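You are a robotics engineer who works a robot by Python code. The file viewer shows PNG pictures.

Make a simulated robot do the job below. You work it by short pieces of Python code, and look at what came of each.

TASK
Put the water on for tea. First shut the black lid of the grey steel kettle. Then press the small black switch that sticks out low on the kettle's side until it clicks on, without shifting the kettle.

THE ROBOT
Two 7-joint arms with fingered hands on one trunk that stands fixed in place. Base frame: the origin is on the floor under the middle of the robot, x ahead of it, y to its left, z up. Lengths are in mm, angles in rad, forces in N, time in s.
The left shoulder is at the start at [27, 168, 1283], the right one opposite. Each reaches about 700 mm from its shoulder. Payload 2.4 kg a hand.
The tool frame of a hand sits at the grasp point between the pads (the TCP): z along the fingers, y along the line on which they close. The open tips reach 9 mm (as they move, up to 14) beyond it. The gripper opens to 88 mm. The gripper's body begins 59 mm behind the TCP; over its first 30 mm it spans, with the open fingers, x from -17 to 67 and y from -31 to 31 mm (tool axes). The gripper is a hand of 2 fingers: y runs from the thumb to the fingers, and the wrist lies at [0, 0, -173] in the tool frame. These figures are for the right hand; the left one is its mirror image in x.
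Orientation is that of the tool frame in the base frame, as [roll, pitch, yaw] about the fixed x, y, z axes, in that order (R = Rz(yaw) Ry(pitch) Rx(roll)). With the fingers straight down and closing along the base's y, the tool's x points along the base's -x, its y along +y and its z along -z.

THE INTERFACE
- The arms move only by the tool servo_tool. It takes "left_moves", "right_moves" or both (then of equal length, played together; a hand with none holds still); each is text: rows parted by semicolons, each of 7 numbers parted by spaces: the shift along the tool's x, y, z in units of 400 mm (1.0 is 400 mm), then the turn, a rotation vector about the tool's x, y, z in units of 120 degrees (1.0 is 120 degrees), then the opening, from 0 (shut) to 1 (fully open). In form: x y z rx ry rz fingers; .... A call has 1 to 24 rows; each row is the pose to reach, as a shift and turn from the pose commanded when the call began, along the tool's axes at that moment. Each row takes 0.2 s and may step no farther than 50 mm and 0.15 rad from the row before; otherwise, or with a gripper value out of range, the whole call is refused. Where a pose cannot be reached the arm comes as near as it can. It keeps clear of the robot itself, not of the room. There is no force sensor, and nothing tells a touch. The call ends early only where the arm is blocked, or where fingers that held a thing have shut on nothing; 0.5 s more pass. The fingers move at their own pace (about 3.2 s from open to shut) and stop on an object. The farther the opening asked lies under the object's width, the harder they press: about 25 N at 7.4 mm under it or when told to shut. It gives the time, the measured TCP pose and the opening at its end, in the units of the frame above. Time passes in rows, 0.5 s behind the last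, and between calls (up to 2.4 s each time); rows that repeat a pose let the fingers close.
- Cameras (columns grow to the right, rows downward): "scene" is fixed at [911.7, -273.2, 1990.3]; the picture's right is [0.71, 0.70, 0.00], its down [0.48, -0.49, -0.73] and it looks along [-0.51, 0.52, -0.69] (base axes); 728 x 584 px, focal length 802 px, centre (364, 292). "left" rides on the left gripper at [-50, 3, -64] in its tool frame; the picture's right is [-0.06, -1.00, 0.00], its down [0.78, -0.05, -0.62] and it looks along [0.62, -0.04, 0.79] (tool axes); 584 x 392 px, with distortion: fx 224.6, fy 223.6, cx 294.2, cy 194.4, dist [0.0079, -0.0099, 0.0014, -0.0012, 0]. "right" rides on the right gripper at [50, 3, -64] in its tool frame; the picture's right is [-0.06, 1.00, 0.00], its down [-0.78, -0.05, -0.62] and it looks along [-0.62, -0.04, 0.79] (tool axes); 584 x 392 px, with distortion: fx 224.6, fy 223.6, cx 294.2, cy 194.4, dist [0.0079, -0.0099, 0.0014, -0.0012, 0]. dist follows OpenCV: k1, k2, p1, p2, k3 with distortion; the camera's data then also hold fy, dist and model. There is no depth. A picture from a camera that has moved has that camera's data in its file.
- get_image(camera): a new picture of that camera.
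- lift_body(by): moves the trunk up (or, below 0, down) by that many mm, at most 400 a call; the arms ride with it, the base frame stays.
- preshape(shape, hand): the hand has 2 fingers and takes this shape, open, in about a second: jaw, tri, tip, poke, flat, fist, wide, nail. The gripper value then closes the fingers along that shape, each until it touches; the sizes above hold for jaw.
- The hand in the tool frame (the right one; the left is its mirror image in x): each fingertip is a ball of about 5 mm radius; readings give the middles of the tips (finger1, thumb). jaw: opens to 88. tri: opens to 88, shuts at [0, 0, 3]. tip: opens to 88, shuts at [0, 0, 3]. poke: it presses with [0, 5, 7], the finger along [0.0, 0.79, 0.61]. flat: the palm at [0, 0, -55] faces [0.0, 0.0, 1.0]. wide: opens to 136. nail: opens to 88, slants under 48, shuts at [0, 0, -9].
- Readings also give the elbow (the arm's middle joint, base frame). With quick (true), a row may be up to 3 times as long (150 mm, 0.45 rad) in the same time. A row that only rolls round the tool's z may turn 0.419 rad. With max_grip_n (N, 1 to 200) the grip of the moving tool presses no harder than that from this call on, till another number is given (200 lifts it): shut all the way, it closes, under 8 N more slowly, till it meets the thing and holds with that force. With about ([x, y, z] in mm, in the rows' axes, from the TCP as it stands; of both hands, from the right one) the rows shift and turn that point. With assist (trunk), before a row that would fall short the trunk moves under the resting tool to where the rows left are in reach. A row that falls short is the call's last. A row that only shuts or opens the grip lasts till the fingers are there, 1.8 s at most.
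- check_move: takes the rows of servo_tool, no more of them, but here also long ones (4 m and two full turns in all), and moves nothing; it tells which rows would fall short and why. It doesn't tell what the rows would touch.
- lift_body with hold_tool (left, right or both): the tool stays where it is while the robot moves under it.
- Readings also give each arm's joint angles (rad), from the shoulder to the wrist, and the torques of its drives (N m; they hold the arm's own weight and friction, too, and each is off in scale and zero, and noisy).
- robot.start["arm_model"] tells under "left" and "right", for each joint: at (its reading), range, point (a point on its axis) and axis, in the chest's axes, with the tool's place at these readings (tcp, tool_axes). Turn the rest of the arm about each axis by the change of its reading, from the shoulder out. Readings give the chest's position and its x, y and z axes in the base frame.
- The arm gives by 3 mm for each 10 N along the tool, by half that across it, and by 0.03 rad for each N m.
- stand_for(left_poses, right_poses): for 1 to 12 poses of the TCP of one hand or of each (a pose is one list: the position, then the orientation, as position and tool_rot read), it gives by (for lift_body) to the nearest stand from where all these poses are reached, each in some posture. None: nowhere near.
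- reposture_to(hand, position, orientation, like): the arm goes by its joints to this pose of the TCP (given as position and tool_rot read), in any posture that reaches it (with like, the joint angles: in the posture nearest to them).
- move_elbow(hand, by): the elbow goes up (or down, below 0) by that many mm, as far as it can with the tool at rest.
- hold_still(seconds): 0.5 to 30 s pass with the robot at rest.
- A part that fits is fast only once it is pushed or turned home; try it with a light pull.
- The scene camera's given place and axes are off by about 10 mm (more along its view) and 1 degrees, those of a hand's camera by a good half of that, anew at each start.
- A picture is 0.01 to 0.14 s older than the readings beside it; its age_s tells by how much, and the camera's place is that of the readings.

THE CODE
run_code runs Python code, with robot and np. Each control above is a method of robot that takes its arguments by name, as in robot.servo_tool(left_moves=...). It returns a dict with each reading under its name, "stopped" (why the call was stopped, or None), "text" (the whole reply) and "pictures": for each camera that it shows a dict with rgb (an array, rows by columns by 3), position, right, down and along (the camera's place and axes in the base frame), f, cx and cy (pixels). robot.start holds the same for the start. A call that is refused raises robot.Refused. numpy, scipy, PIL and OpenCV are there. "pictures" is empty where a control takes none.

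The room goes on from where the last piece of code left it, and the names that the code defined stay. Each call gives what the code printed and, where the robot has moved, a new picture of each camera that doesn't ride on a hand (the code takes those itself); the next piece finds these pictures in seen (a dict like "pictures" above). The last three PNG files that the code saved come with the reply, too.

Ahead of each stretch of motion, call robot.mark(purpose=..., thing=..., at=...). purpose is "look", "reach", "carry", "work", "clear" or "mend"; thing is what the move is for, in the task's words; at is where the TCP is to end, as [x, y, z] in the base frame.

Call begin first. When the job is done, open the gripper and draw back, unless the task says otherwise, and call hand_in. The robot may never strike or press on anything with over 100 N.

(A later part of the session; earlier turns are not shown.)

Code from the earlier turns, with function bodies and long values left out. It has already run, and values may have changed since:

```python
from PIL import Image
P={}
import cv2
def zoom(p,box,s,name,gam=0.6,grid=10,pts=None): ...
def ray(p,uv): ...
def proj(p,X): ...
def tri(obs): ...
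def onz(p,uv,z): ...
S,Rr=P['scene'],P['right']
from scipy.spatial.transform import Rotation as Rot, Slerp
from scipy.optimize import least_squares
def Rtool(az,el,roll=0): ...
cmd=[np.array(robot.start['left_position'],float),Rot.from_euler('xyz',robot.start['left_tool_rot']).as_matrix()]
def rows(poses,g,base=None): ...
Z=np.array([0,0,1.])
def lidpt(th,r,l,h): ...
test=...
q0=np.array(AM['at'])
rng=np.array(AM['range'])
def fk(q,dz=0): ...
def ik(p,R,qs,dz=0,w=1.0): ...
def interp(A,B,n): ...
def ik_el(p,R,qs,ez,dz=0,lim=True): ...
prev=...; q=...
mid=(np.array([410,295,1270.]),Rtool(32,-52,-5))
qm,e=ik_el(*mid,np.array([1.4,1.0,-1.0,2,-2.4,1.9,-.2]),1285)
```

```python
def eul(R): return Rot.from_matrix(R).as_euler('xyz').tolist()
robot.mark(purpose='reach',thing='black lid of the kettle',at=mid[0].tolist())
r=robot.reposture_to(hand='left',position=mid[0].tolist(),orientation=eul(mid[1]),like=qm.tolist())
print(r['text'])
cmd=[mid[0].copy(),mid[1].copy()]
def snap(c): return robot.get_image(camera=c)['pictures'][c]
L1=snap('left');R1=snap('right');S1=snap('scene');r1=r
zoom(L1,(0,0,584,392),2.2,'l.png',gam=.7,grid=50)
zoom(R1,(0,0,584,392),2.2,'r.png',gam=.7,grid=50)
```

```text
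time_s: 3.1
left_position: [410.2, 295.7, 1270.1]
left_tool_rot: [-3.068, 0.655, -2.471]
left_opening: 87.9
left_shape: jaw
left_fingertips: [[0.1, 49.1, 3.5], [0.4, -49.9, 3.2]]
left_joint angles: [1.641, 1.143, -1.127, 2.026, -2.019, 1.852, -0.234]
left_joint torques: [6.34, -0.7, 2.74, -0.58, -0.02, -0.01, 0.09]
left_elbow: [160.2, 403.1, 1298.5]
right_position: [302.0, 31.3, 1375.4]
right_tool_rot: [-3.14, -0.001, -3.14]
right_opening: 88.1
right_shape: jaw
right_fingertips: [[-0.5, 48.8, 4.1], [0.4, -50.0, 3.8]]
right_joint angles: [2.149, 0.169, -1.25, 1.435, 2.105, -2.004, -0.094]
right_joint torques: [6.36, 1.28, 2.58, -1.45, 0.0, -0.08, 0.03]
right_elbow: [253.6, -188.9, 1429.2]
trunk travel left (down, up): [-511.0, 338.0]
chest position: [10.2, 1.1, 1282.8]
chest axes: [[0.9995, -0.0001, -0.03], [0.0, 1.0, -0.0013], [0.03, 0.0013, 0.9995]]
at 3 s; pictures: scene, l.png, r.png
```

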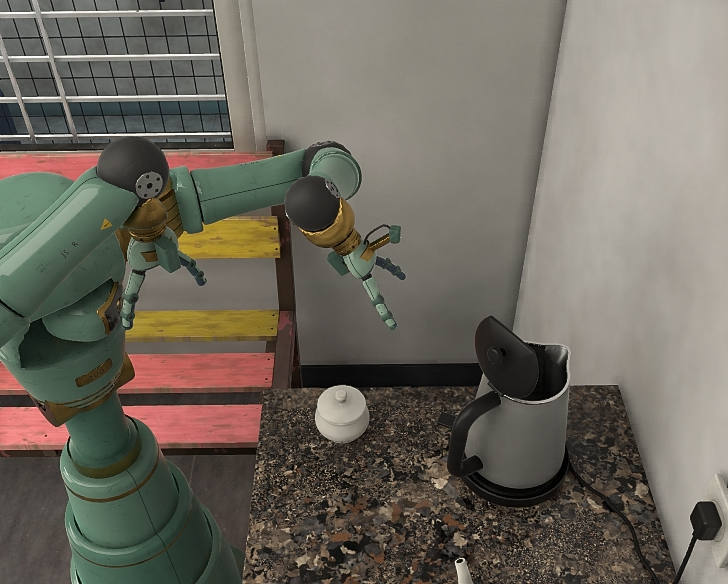

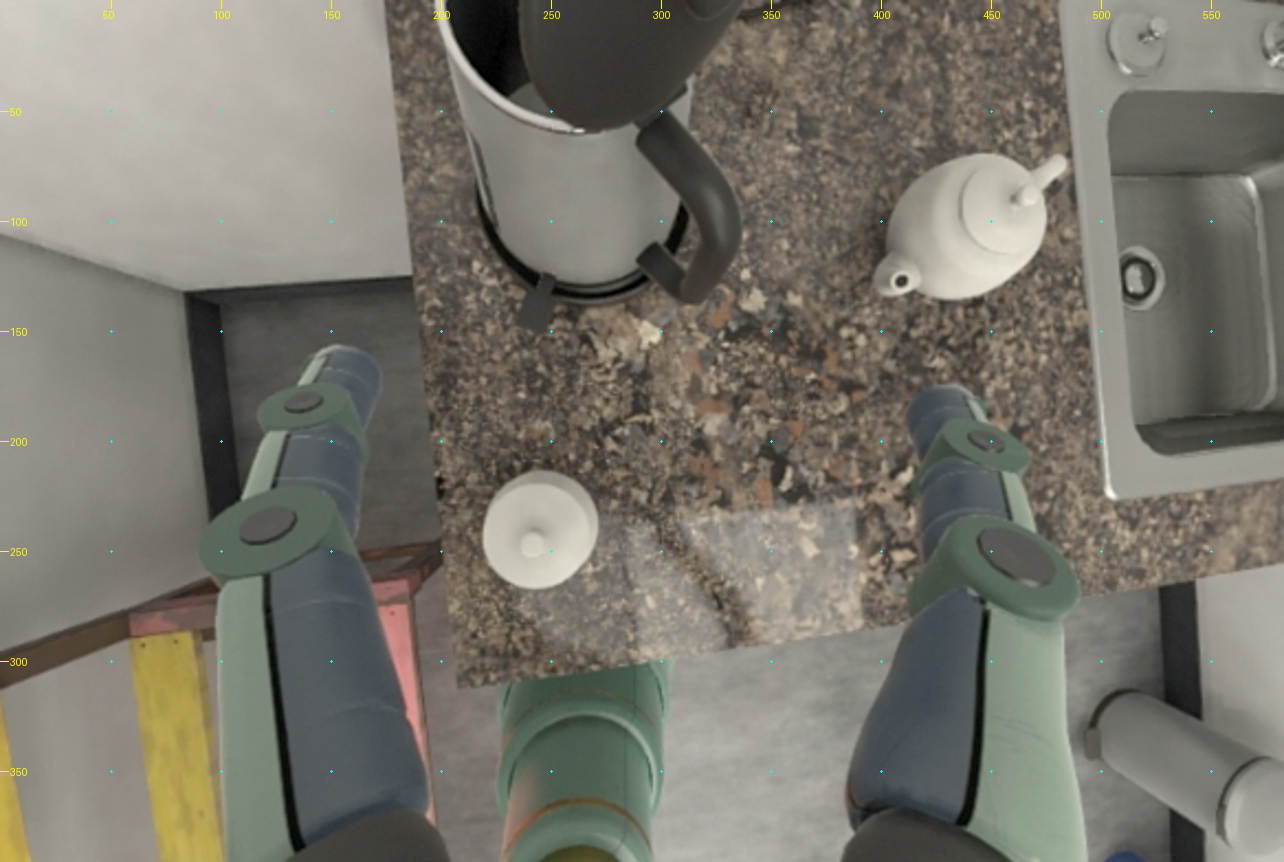

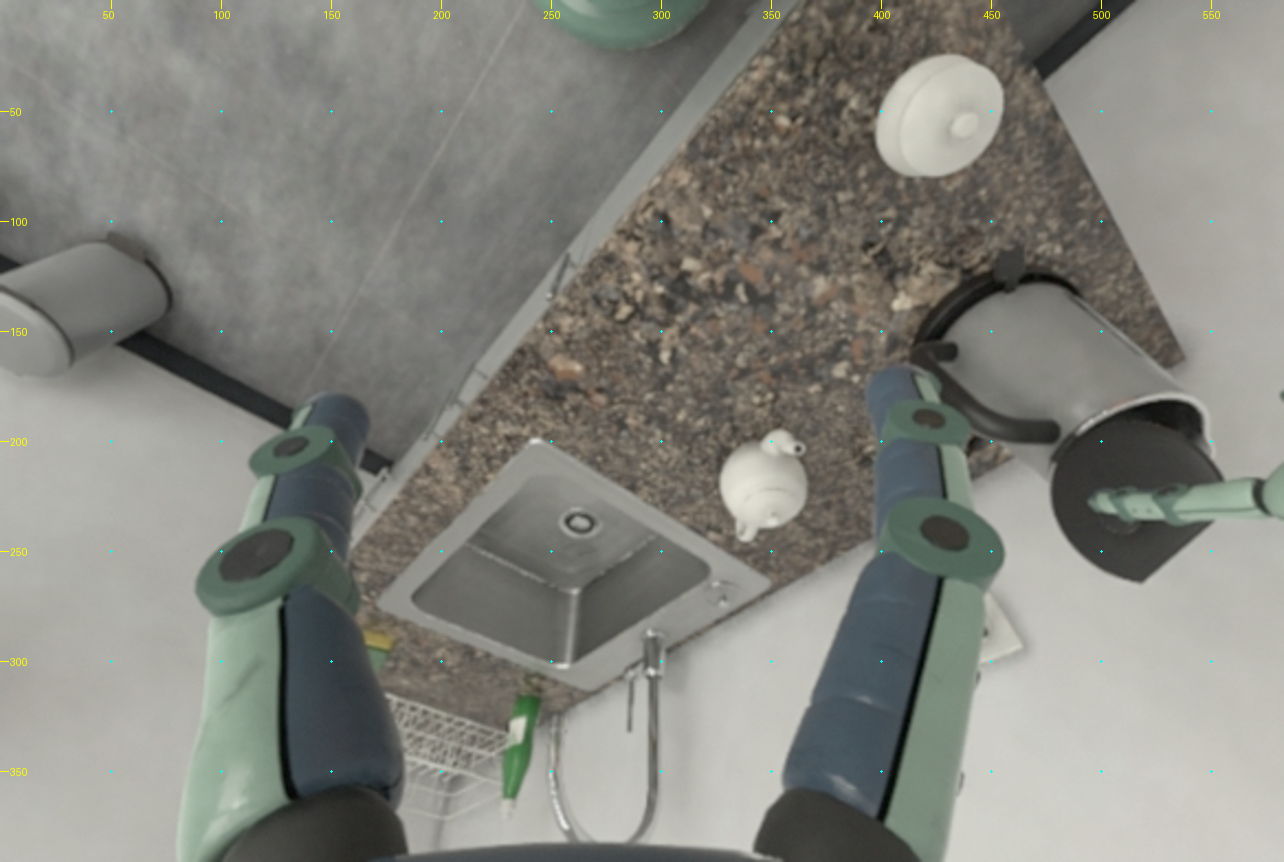

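```python
def tips(r,h='left'):
    Rm=Rot.from_euler('xyz',r[h+'_tool_rot']).as_matrix()
    return np.array([np.array(r[h+'_position'])+Rm@np.array(t) for t in r[h+'_fingertips']])
zoom(L1,(190,0,350,165),7,'l.png',gam=.6)
zoom(S1,(340,230,420,340),10,'s.png',gam=.7,pts=proj(S1,tips(r1)))
print(proj(S1,tips(r1)),proj(R1,tips(r1)),proj(L1,tips(r1)),proj(R1,tips(r1,'right')))
def rect(p,z=905,x0=150,y0=0,n=(600,650)):
    X,Y=np.meshgrid(np.arange(n[0])+x0,np.arange(n[1])+y0)
    uv=proj(p,np.stack([X.ravel(),Y.ravel(),np.full(X.size,z)],1)).astype(np.float32)
    return cv2.remap(p['rgb'],uv[:,0].reshape(X.shape),uv[:,1].reshape(X.shape),cv2.INTER_CUBIC)
Image.fromarray(np.hstack([rect(p) for p in [S1,L1,R1]])).save('rect.png')
```

```text
[[400.717 272.016]
 [391.373 320.581]] [[620.351 175.173]
 [512.307 225.861]] [[159.422 175.61 ]
 [423.981 189.743]] [[428.463 182.393]
 [162.348 194.17 ]]
at 3 s; pictures: l.png, s.png, rect.png
```

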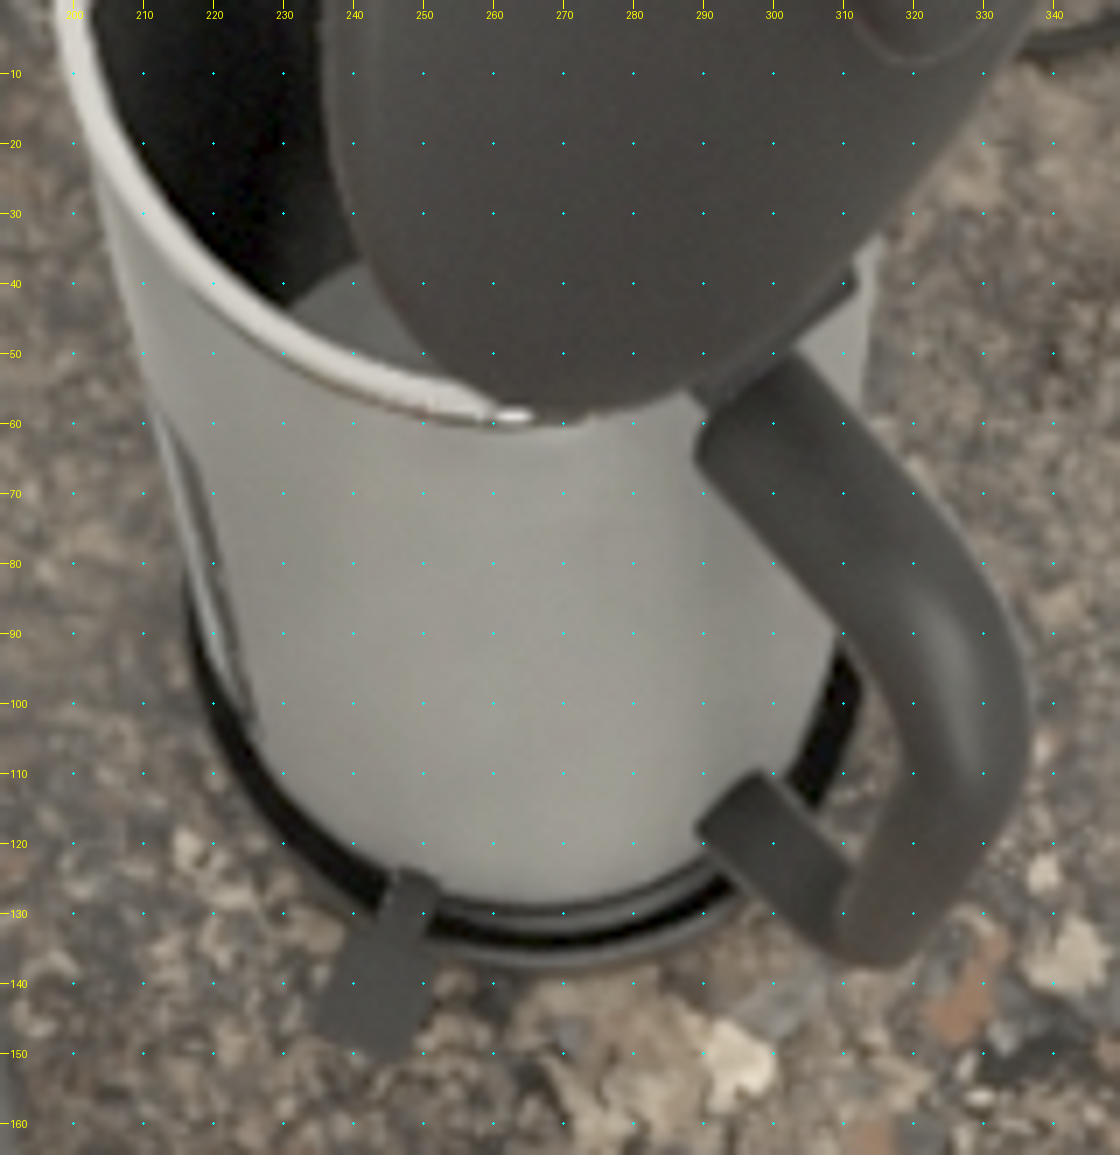

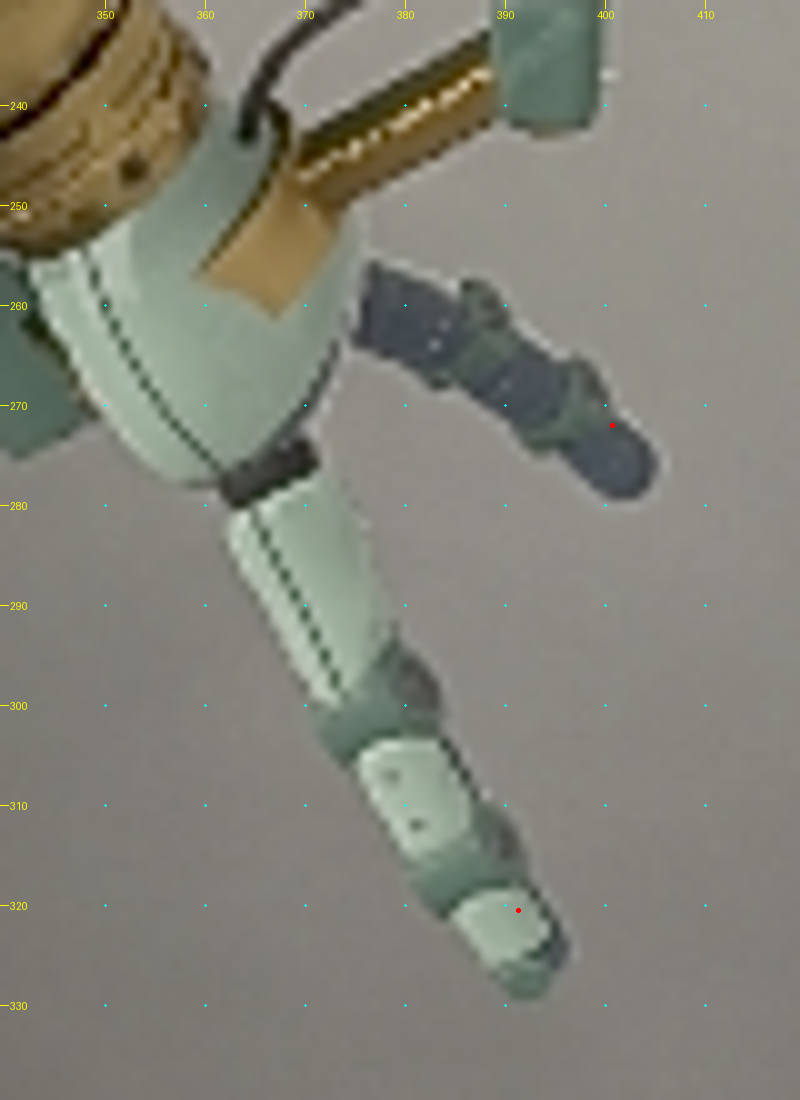

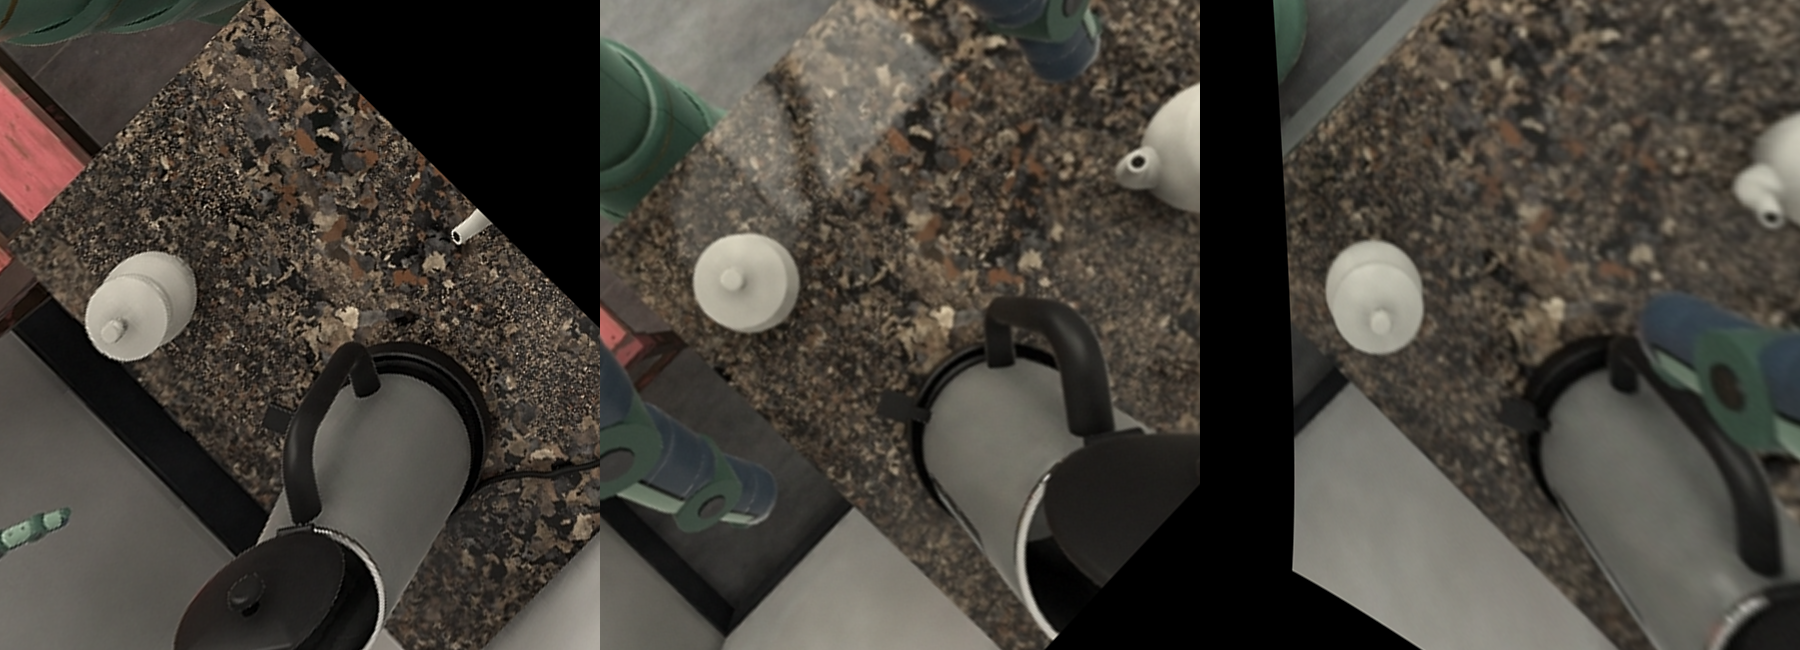

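```python
def gray(im):
    g=cv2.cvtColor(im,cv2.COLOR_RGB2GRAY).astype(np.float32)
    return cv2.GaussianBlur(g,(0,0),1.8)-cv2.GaussianBlur(g,(0,0),10)
def match(pa,pb,z=905,th=.7):
    A=gray(rect(pa,z));B=gray(rect(pb,z));out=[]
    for y in range(45,600,25):
        for x in range(45,555,25):
            t=A[y-20:y+21,x-20:x+21];s=B[y-42:y+43,x-42:x+43]
            if t.std()<4 or t.std()>22: continue
            m=cv2.matchTemplate(s,t,cv2.TM_CCOEFF_NORMED);j,i=np.unravel_index(m.argmax(),m.shape)
            if m[j,i]<th or min(i,j)<1 or max(i,j)>43: continue
            cx=m[j,i-1]-2*m[j,i]+m[j,i+1];cy=m[j-1,i]-2*m[j,i]+m[j+1,i];cxy=(m[j+1,i+1]+m[j-1,i-1]-m[j+1,i-1]-m[j-1,i+1])/4
            if np.linalg.eigvalsh([[cx,cxy],[cxy,cy]])[1]>-.02: continue
            dx=i-22+.5*(m[j,i-1]-m[j,i+1])/cx;dy=j-22+.5*(m[j-1,i]-m[j+1,i])/cy
            out.append((proj(pa,[x+150,y,z])[0],proj(pb,[x+150+dx,y+dy,z])[0]))
    return np.array(out)
V={'S':(S1,0),'L0':(P['left'],1),'L1':(L1,1),'R':(R1,2)}
M=[('S','L1',match(S1,L1)),('S','R',match(S1,R1)),('L1','R',match(L1,R1)),('S','L0',match(S1,P['left'],th=.6))]
print([len(m[2]) for m in M])
def corr(p,d):
    B=np.stack([p['right'],p['down'],p['along']],1);U,_,Vt=np.linalg.svd(B);B=U@Vt
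    q=dict(p);q['position']=p['position']+B@d[:3];B2=B@Rot.from_rotvec(d[3:]/1000).as_matrix()
    q['right'],q['down'],q['along']=B2.T;return q
def onz_many(p,uv,z):
    if 'dist' in p:
        K=np.array([[p['f'],0,p['cx']],[0,p['fy'],p['cy']],[0,0,1]])
        xy=cv2.undistortPoints(np.ascontiguousarray(uv[:,None,:]),K,np.array(p['dist'],float))[:,0]
    else: xy=(uv-[p['cx'],p['cy']])/p['f']
    d=p['along']+xy[:,:1]*p['right']+xy[:,1:]*p['down']
    return p['position']+d*((z-p['position'][2])/d[:,2:])
t0l,t0r,t1=tips(robot.start),tips(robot.start,'right'),tips(r1)
known=[('S',t0l[0],(334.5,163.5),1),('S',t0l[1],(280.8,194),1),('S',t0r[0],(201,280.5),1),('S',t0r[1],(127,324),1),('S',t1[0],(401.3,275.5),1),('S',t1[1],(392.3,325),1),('R',t1[1],(501,227.5),4)]
feat={'cornerA':{'S':(490.5,315.5),'R':(559,228.5)},'cornerB':{'S':(533,350.5),'R':(518,264)},'knob':{'S':(493.5,355),'R':(507.5,234)},
'hingeA':{'S':(488,382.5),'R':(488,197),'L1':(289,56)},'hingeB':{'S':(502,395),'R':(478,209),'L1':(310.5,38.5)},
'sw1':{'S':(442,411.5),'R':(464,112),'L1':(234,146.5)},'sw2':{'S':(437,422),'R':(453,115),'L1':(246,151.3)},'sw3':{'R':(465,124),'L1':(239.5,132.5)},'sw4':{'R':(452,127),'L1':(252,137)},'swroot':{'R':(458,132.5),'L1':(249.5,124.5)},
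'sugar':{'S':(341,395),'R':(438,56.5),'L1':(241.5,246.5)},'spout':{'S':(460,561),'R':(361.5,203.5),'L1':(409,127)}}
def solve():
    names=list(feat)
    X0=np.array([tri([(V[v][0],uv) for v,uv in feat[n].items()])[0] for n in names])
    sig=np.array([7,7,12,12,12,12]+[4,4,6,7,7,7]*2)
    def res(x):
        C={k:corr(p,x[6*i:6*i+6]) for k,(p,i) in V.items()};z=x[18];o=[x[:18]/sig]
        for a_,b_,m in M:
            if len(m): o.append((proj(C[b_],onz_many(C[a_],m[:,0],z))-m[:,1]).ravel()/.5)
        for v,X,uv,s in known: o.append((proj(C[v],X)[0]-uv)/s)
        for n,X in zip(names,x[19:].reshape(-1,3)):
            for v,uv in feat[n].items(): o.append((proj(C[v],X)[0]-uv)/1.0)
        return np.concatenate(o)
    s=least_squares(res,np.r_[np.zeros(18),905,X0.ravel()],loss='soft_l1',f_scale=1.5)
    x=s.x;print(x[:18].reshape(3,6),x[18],np.median(abs(s.fun)))
    cov=np.linalg.inv(s.jac.T@s.jac);sd=np.sqrt(np.diag(cov))[19:].reshape(-1,3)
    F=dict(zip(names,x[19:].reshape(-1,3)))
    for n,d in zip(names,sd): print(n,F[n].round(1),d.round(1))
    return x[:18].reshape(3,6),x[18],F
D,zc,F=solve()
```

```text
[125, 128, 184, 45]
[[ 226.017  -14.669  -62.913   -4.142 -190.261  -23.803]
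 [ 154.644   -7.951 -113.61    58.365   -5.528 -131.128]
 [ -54.281  176.018   -3.428  -25.759   65.665  -88.714]] 1087.514657558357 1.1754438530369953
cornerA [ 590.1  331.3 1348.9] [2.3 2.7 3.5]
cornerB [ 667.3  324.6 1352.3] [2.5 2.7 3.5]
knob [ 627.6  300.5 1328.2] [2.3 2.5 3.6]
hingeA [ 608.8  292.1 1266. ] [3.  5.3 4.8]
hingeB [ 636.2  292.1 1266.2] [3.3 5.7 4.9]
sw1 [ 518.7  301.  1116.5] [2.4 2.6 4.9]
sw2 [ 526.7  284.2 1114.3] [2.3 2.5 4.7]
sw3 [ 539.3  309.6 1123.7] [2.5 3.8 7.4]
sw4 [ 549.9  293.8 1114.9] [2.7 3.6 7.6]
swroot [ 560.7  311.4 1115.3] [2.7 3.8 7.6]
sugar [ 428.1  182.6 1167.3] [2.6 2.4 4.6]
spout [ 724.4  141.5 1166.4] [3.5 3.1 4.4]
at 3 s; pictures: none, as the robot has not moved
```

```python
def filt(a_,b_,m,z=905):
    A=onz_many(V[a_][0],m[:,0],z)[:,:2];B=onz_many(V[b_][0],m[:,1],z)[:,:2]
    T,inl=cv2.estimateAffinePartial2D(A.astype(np.float32),B.astype(np.float32),method=cv2.RANSAC,ransacReprojThreshold=2.0)
    inl=inl.ravel()>0;print(a_,b_,inl.sum(),len(m),np.median((B-A)[inl],0),A[inl].min(0),A[inl].max(0))
    return (a_,b_,m[inl])
M=[filt(*m) for m in M]
def solve(prior=None):
    names=list(feat)
    X0=np.array([tri([(V[v][0],uv) for v,uv in feat[n].items()])[0] for n in names])
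    sig=np.array([7,7,12,12,12,12]+[4,4,6,7,7,7]*2)
    def rob(r): return r/np.sqrt(1+(r/2.5)**2)**.7
    def res(x,show=False):
        C={k:corr(p,x[6*i:6*i+6]) for k,(p,i) in V.items()};z=x[18];o=[x[:18]/sig]
        for a_,b_,m in M:
            e=(proj(C[b_],onz_many(C[a_],m[:,0],z))-m[:,1]).ravel();o.append(rob(e/.4)*min(1,(15/len(m))**.5))
            if show: print(a_,b_,'median px',np.median(abs(e)).round(2))
        for v,X,uv,s in known:
            e=proj(C[v],X)[0]-uv;o.append(e/s)
            if show: print(v,e.round(1),end=' ')
        for n,X in zip(names,x[19:].reshape(-1,3)):
            if show: print('\n',n,X.round(1),end=' ')
            for v,uv in feat[n].items():
                e=proj(C[v],X)[0]-uv;o.append(rob(e))
                if show: print(v,e.round(1),end=' ')
        return np.concatenate(o)
    s=least_squares(res,np.r_[np.zeros(18),905,X0.ravel()])
    x=s.x;print(x[:18].reshape(3,6),x[18]);res(x,True)
    cov=np.linalg.inv(s.jac.T@s.jac);sd=np.sqrt(np.diag(cov))[19:].reshape(-1,3);print('\nsd',sd.mean(0))
    return x[:18].reshape(3,6),x[18],dict(zip(names,x[19:].reshape(-1,3)))
Mall=M;M=M[:3]
D,zc,F=solve()
```

```text
S L1 124 125 [-6.78  -0.463] [194.903  45.036] [694.948 470.075]
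S R 113 128 [ 4.283 -8.685] [269.911  45.036] [694.948 370.066]
L1 R 150 184 [12.271 -7.03 ] [270.004  44.927] [669.996 395.006]
S L0 8 45 [-6.833 -2.624] [194.903 145.048] [294.913 295.062]
[[ 4.388  0.104  0.617  4.724 -5.479  6.137]
 [ 1.404  0.85   1.668  2.909  4.152 -8.519]
 [ 5.95   0.145 -3.097 11.49   4.198  3.488]] 912.3021923146699
S L1 median px 0.06
S R median px 0.07
L1 R median px 0.06
S [-0.5  0.3] S [-0.1 -0.3] S [-0.3  0.9] S [ 0.5 -0.1] S [0.5 0. ] S [ 0.2 -0.8] R [ 2.  -0.4] 
 cornerA [ 496.2  391.  1227.8] S [ 0.1 -0.3] R [-0.2 -0.1] 
 cornerB [ 575.5  376.7 1228.3] S [-0.1  0.4] R [0.3 0.1] 
 knob [ 531.5  355.7 1203.3] S [-0.  0.] R [0. 0.] 
 hingeA [ 520.1  370.9 1126.5] S [ 0.1 -0.4] R [-0.6  0.3] L1 [-0.2  0. ] 
 hingeB [ 548.3  365.9 1126.6] S [ 0.  -0.1] R [-0.2  0.2] L1 [-0.1  0.1] 
 sw1 [425.3 398.4 951.3] S [-0.1  0.4] R [ 0.9 -0.1] L1 [0.3 0.1] 
 sw2 [431.9 378.4 948.4] S [-0.1  0.4] R [0.6 0.1] L1 [0.1 0.1] 
 sw3 [449.9 405.4 956.5] R [ 0.2 -0.3] L1 [ 0.3 -0.1] 
 sw4 [459.3 386.7 945.7] R [ 0.3 -0.4] L1 [ 0.5 -0.2] 
 swroot [472.9 403.6 947.9] R [ 0.1 -0.2] L1 [ 0.2 -0.1] 
 sugar [310.6 281.8 999. ] S [-0.3  0.1] R [0.3 0. ] L1 [ 0.1 -0.2] 
 spout [ 628.1  192.2 1002. ] S [-0.   0.3] R [1. 0.] L1 [0.2 0.3] 
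sd [1.995 2.798 4.305]
at 3 s; pictures: none, as the robot has not moved
```

```python
Sc,Lc,Rc=corr(S1,D[0]),corr(L1,D[1]),corr(Rr,D[2])
rimS=[(506,395.5),(515,399),(525,401),(535,401.5),(545,399.7),(555,395),(563,388),(567.5,379),(527,341.5)]
rimL=[(200,5),(203,17),(210,30),(220,41.5),(230,49),(245,55.5),(260,59)]
rimR=[(492,193),(500,188),(510,183),(520,180),(530,179),(540,181),(546,188)]
def res(x):
    return np.concatenate([np.linalg.norm(onz_many(c,np.array(u,float),x[2])[:,:2]-x[:2],axis=1)-x[3] for c,u in [(Sc,rimS),(Lc,rimL),(Rc,rimR)]])
s=least_squares(res,[545,430,1120,60]);rim=s.x;print(rim,s.fun.round(1))
H=(F['hingeA']+F['hingeB'])/2;a=F['cornerB']-F['cornerA'];a[2]=0;a/=np.linalg.norm(a);f=np.cross(Z,a)
def loc(X): return np.array([(X-H)@a,(X-H)@f,(X-H)[2]])
print(H,a,f,'rim',loc(rim[:3]),'chord',loc(F['cornerA']),loc(F['cornerB']),'knob',loc(F['knob']))
c=loc((F['cornerA']+F['cornerB'])/2);th0=np.degrees(np.arctan2(c[2],c[1]));print(th0)
rc=loc(rim[:3])[1]
out=[lidpt(th0,rc+59*np.cos(t),59*np.sin(t),0) for t in np.radians(np.arange(45,316,10))]
kn=[F['knob']+11*(np.cos(t)*a+np.sin(t)*(lidpt(th0,1,0,0)-H)) for t in np.radians(np.arange(0,360,30))]
axis=[lidpt(th0,74,0,h) for h in range(0,26,5)]
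zoom(Sc,(460,305,580,415),8,'s.png',pts=proj(Sc,out+kn+axis),gam=.5)
zoom(Rc,(465,170,575,275),8,'r.png',pts=proj(Rc,out+kn+axis),gam=.5)
zoom(Lc,(190,0,350,90),7,'l.png',pts=proj(Lc,out+kn+axis),gam=.5)
```

```text
[ 544.095  428.4   1122.999   56.867] [ 0.5 -0.  -0.4 -0.2 -0.4 -0.7  0.1  1.3  0.5 -0.2 -0.1 -0.2 -0.2 -0.2
 -0.4  0.6  0.4 -0.2  0.4  0.4  0.  -0.2 -0.6]
[ 534.22   368.395 1126.556] [ 0.984 -0.178  0.   ] [ 0.178  0.984 -0.   ] rim [-0.933 60.806 -3.557] chord [-41.475  15.521 101.215] [ 39.175  15.521 101.726] knob [ -0.424 -12.935  76.794]
81.30356101560848
at 3 s; pictures: s.png, r.png, l.png
```

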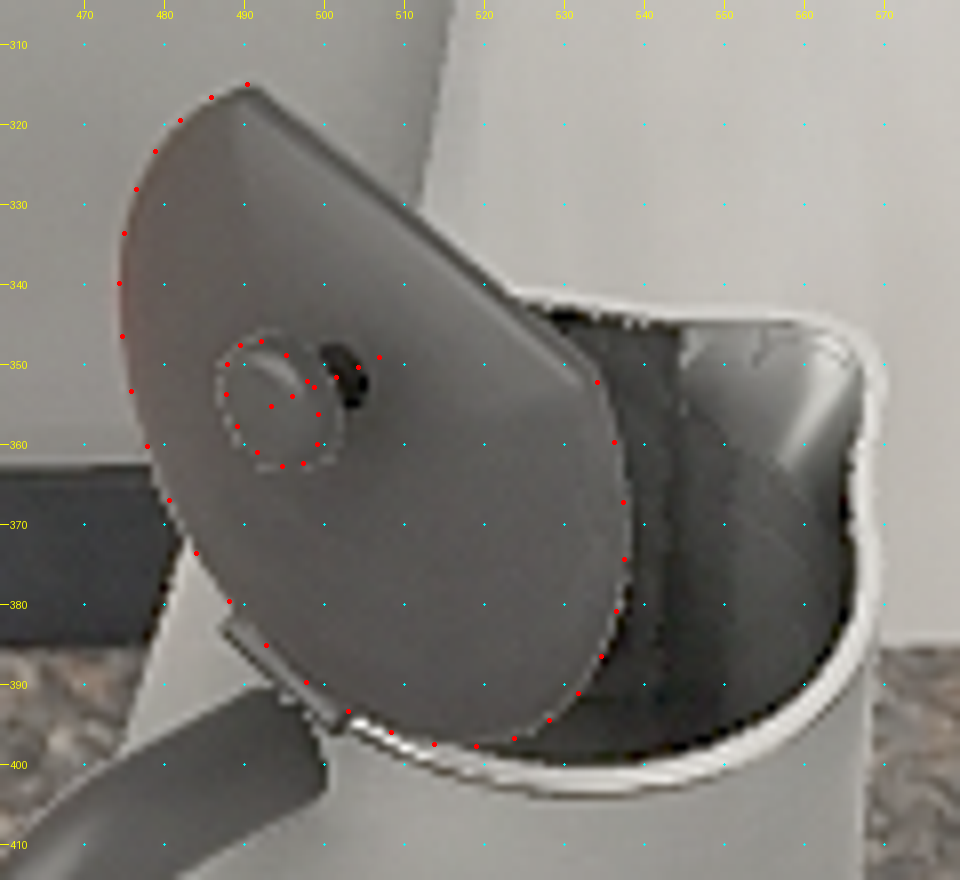

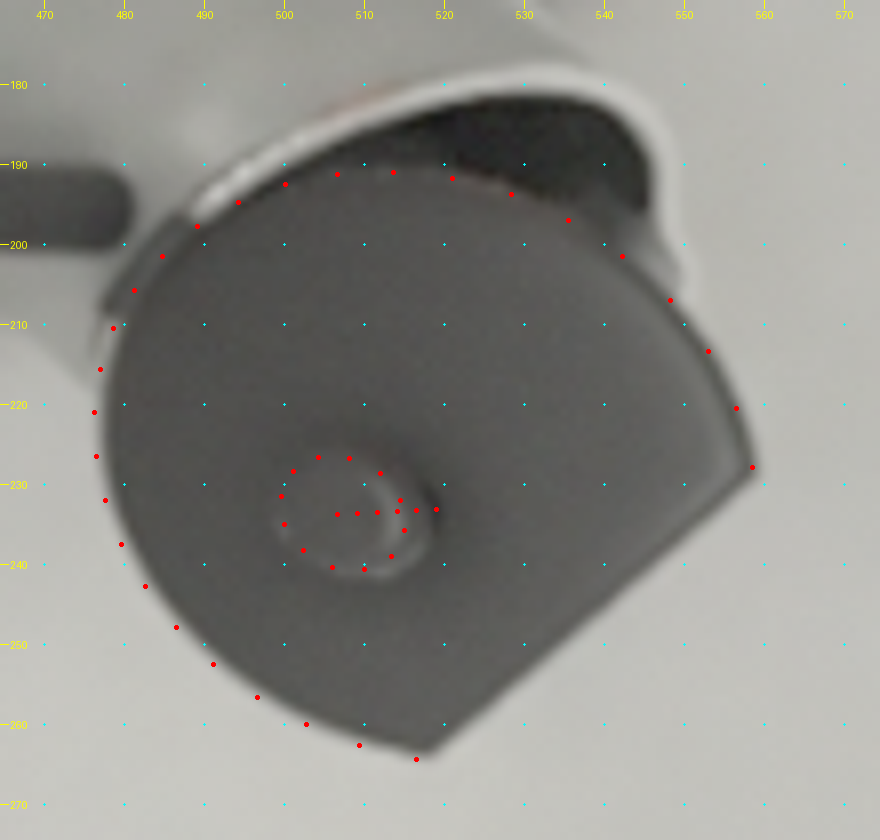

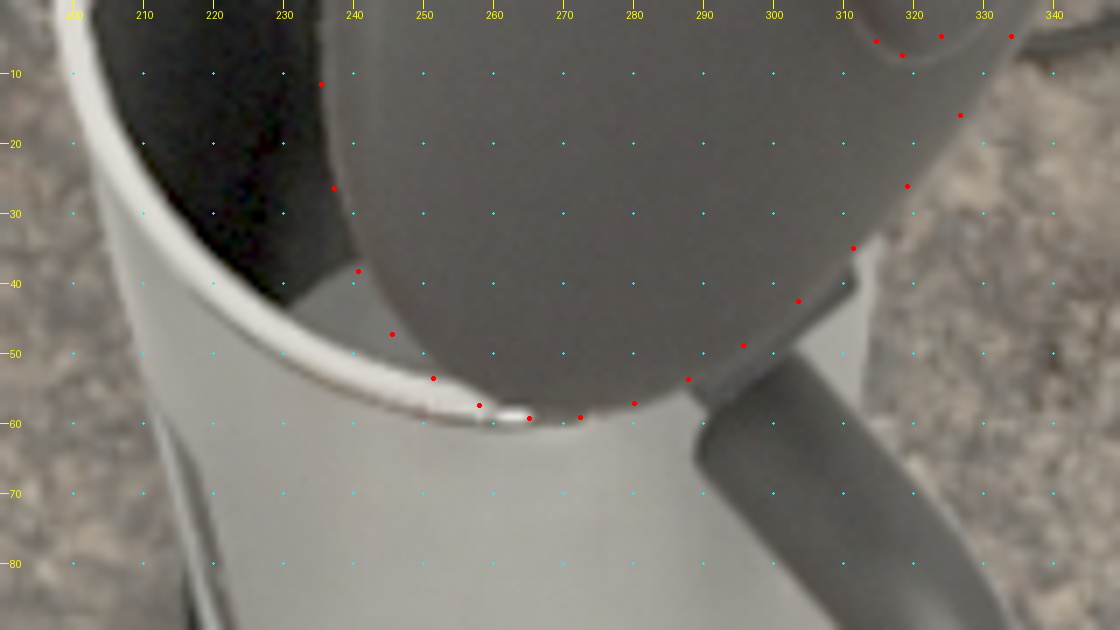

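```python
def ease(A,B,n):
    sl=Slerp([0,1],Rot.from_matrix([A[1],B[1]]));o=[]
    for k in range(1,n+1):
        s=k/n;s=s*s*(3-2*s);o.append((A[0]+(B[0]-A[0])*s,sl(s).as_matrix()))
    return o
def go(poses,g,**kw):
    global cmd
    r=robot.servo_tool(left_moves=rows(poses,g),**kw)
    cmd=[poses[-1][0].copy(),poses[-1][1].copy()]
    print('stopped',r['stopped'],'cmd',cmd[0].round(1))
    for k in ['position','tool_rot','opening','fingertips','joint angles','joint torques','elbow']: print(k,r['left_'+k])
    if 'short' in r['text']: print(r['text'])
    return r
Ra=Rtool(50,-34,-18);Rb=Rtool(42,-58,0)
pre=(lidpt(th0,84,-33,45),Ra)
path=ease(cmd,pre,12)
sl=Slerp([0,1],Rot.from_matrix([Ra,Rb]))
arc=[(lidpt(th0*(1-s),84,-33,12),sl(s).as_matrix()) for s in np.linspace(0,1,5)]
c=robot.check_move(left_moves=rows(path+arc+test[-3:],0))['text'];print(c)
if 'fall short' not in c:
    robot.mark(purpose='reach',thing='black lid of the kettle',at=pre[0].tolist())
    r2=go(path,0)
    L2=snap('left');R2=snap('right');S2=snap('scene')
    tp=list(tips(r2))+[lidpt(th0,84,-33,4)]
    zoom(L2,(0,0,584,392),2.2,'l.png',gam=.7,grid=50,pts=proj(corr(L2,D[1]),out+kn+tp))
    zoom(R2,(430,130,584,290),6,'r.png',gam=.7,pts=proj(corr(R2,D[2]),tp))
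    zoom(S2,(390,260,580,420),6,'s.png',gam=.7,pts=proj(Sc,tp))
```

```text
every row is in reach
left fingertips at the last pose, as now bent (base frame): [[430.0, 433.0, 933.0], [464.0, 340.0, 933.0]]
stopped None cmd [ 496.1  343.  1216.4]
position [495.0, 343.3, 1216.8]
tool_rot [-2.715, 0.908, -1.747]
opening 36.6
fingertips [[0.2, 13.8, 3.8], [0.1, -40.2, 3.5]]
joint angles [1.471, 0.976, -1.283, 1.731, -2.606, 1.712, 0.178]
joint torques [7.3, 1.07, 2.97, 0.19, -0.13, -0.06, 0.1]
elbow [199.6, 375.6, 1266.4]
at 8 s; pictures: scene, l.png, r.png, s.png
```

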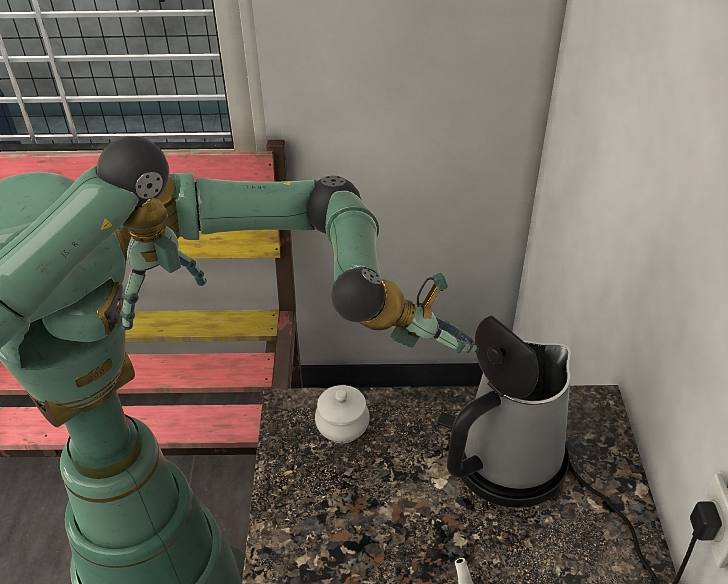

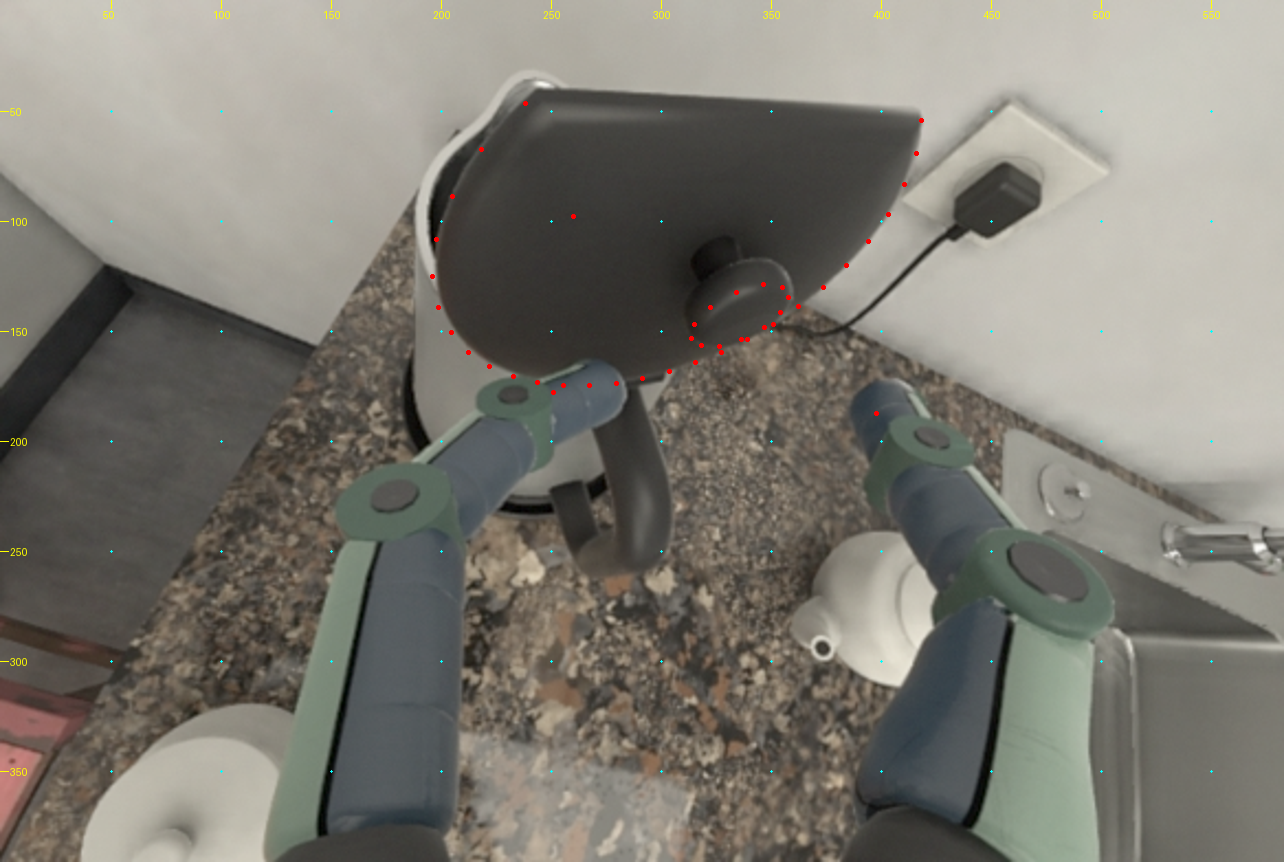

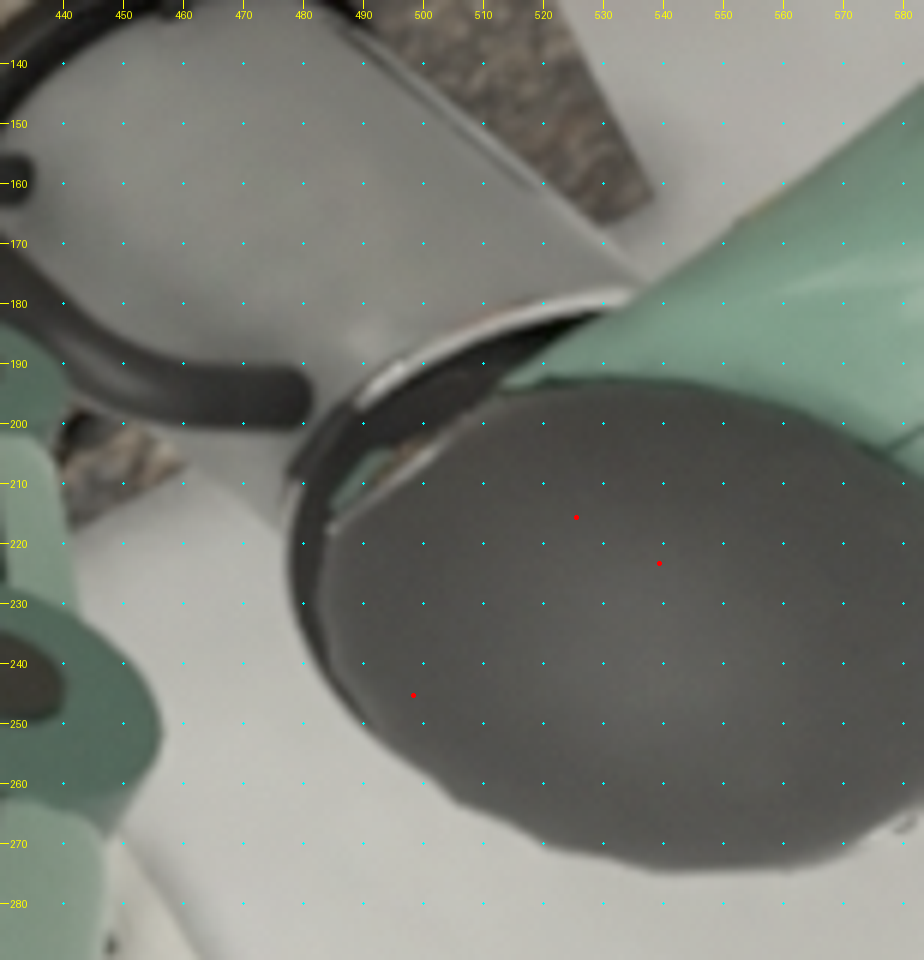

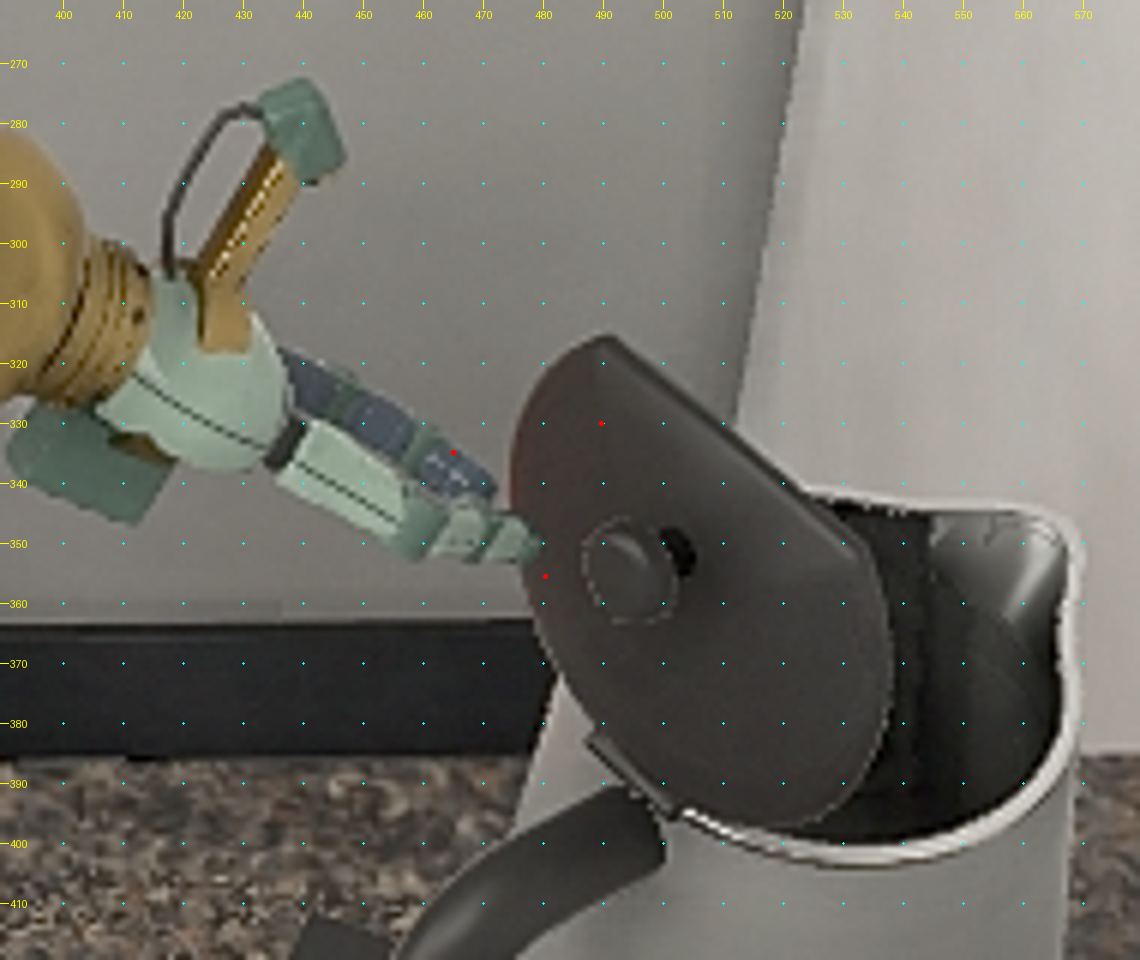

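```python
g=robot.get_image(camera='left');print(g['text'])
L2=g['pictures']['left'];S2=snap('scene')
V['L2']=(L2,1)
M=M[:3]+[filt('S','L2',match(S1,L2)),filt('L1','L2',match(L1,L2))]
feat['cornerA']['L2']=(244.5,41);feat['cornerB']['L2']=(417,50)
D,zc,F=solve()
zoom(L2,(140,20,460,392),3.3,'l.png',gam=.6,grid=20)
zoom(S2,(390,260,580,420),6,'s.png',gam=.7)
```

```text
taken
S L2 59 80 [-8.955 -0.661] [294.908 145.044] [694.947 470.075]
L1 L2 115 137 [-3.295  0.743] [244.992  94.935] [694.984 570.029]
[[  9.828  -1.586  -0.644   3.145 -10.735   4.171]
 [ -1.238   0.79    3.062   1.286   6.722 -13.02 ]
 [  5.23   -0.078  -3.322  12.918   5.979  -0.493]] 909.3959376847881
S L1 median px 0.07
S R median px 0.07
L1 R median px 0.06
S L2 median px 0.08
L1 L2 median px 0.09
S [0.2 0.3] S [ 0.3 -0.4] S [-0.4  0.8] S [ 0.4 -0.3] S [0.7 0.1] S [ 0.  -0.7] R [1.6 0.9] 
 cornerA [ 496.   392.  1227.6] S [ 0.5 -0.4] R [-0.2  1.2] L2 [-0.2  0.2] 
 cornerB [ 574.8  378.8 1227.1] S [0.1 0.2] R [0.6 0.3] L2 [-0.   0.2] 
 knob [ 530.6  357.3 1201.7] S [-0.   0.1] R [0.1 0. ] 
 hingeA [ 518.7  372.8 1124.1] S [ 0.1 -0.4] R [-0.5 -0. ] L1 [-0.1 -0.1] 
 hingeB [ 547.   367.9 1124.2] S [ 0.  -0.1] R [-0.1 -0.1] L1 [ 0. -0.] 
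 sw1 [423.4 399.4 948.5] S [-0.1  0.4] R [ 0.8 -0.1] L1 [0.3 0. ] 
 sw2 [430.1 379.4 945.6] S [-0.1  0.3] R [0.5 0. ] L1 [0.1 0.1] 
 sw3 [447.9 406.4 954.1] R [ 0.2 -0.3] L1 [ 0.3 -0.1] 
 sw4 [457.4 387.8 943.3] R [ 0.3 -0.5] L1 [ 0.5 -0.2] 
 swroot [471.  404.6 945.6] R [ 0.2 -0.2] L1 [ 0.2 -0.1] 
 sugar [308.8 282.1 996.4] S [-0.2  0.1] R [ 0.2 -0. ] L1 [ 0.1 -0.2] 
 spout [627.9 193.7 999.4] S [-0.1  0.3] R [ 1.1 -0. ] L1 [0.2 0.2] 
sd [1.524 1.962 3.784]
at 8 s; pictures: l.png, s.png
```

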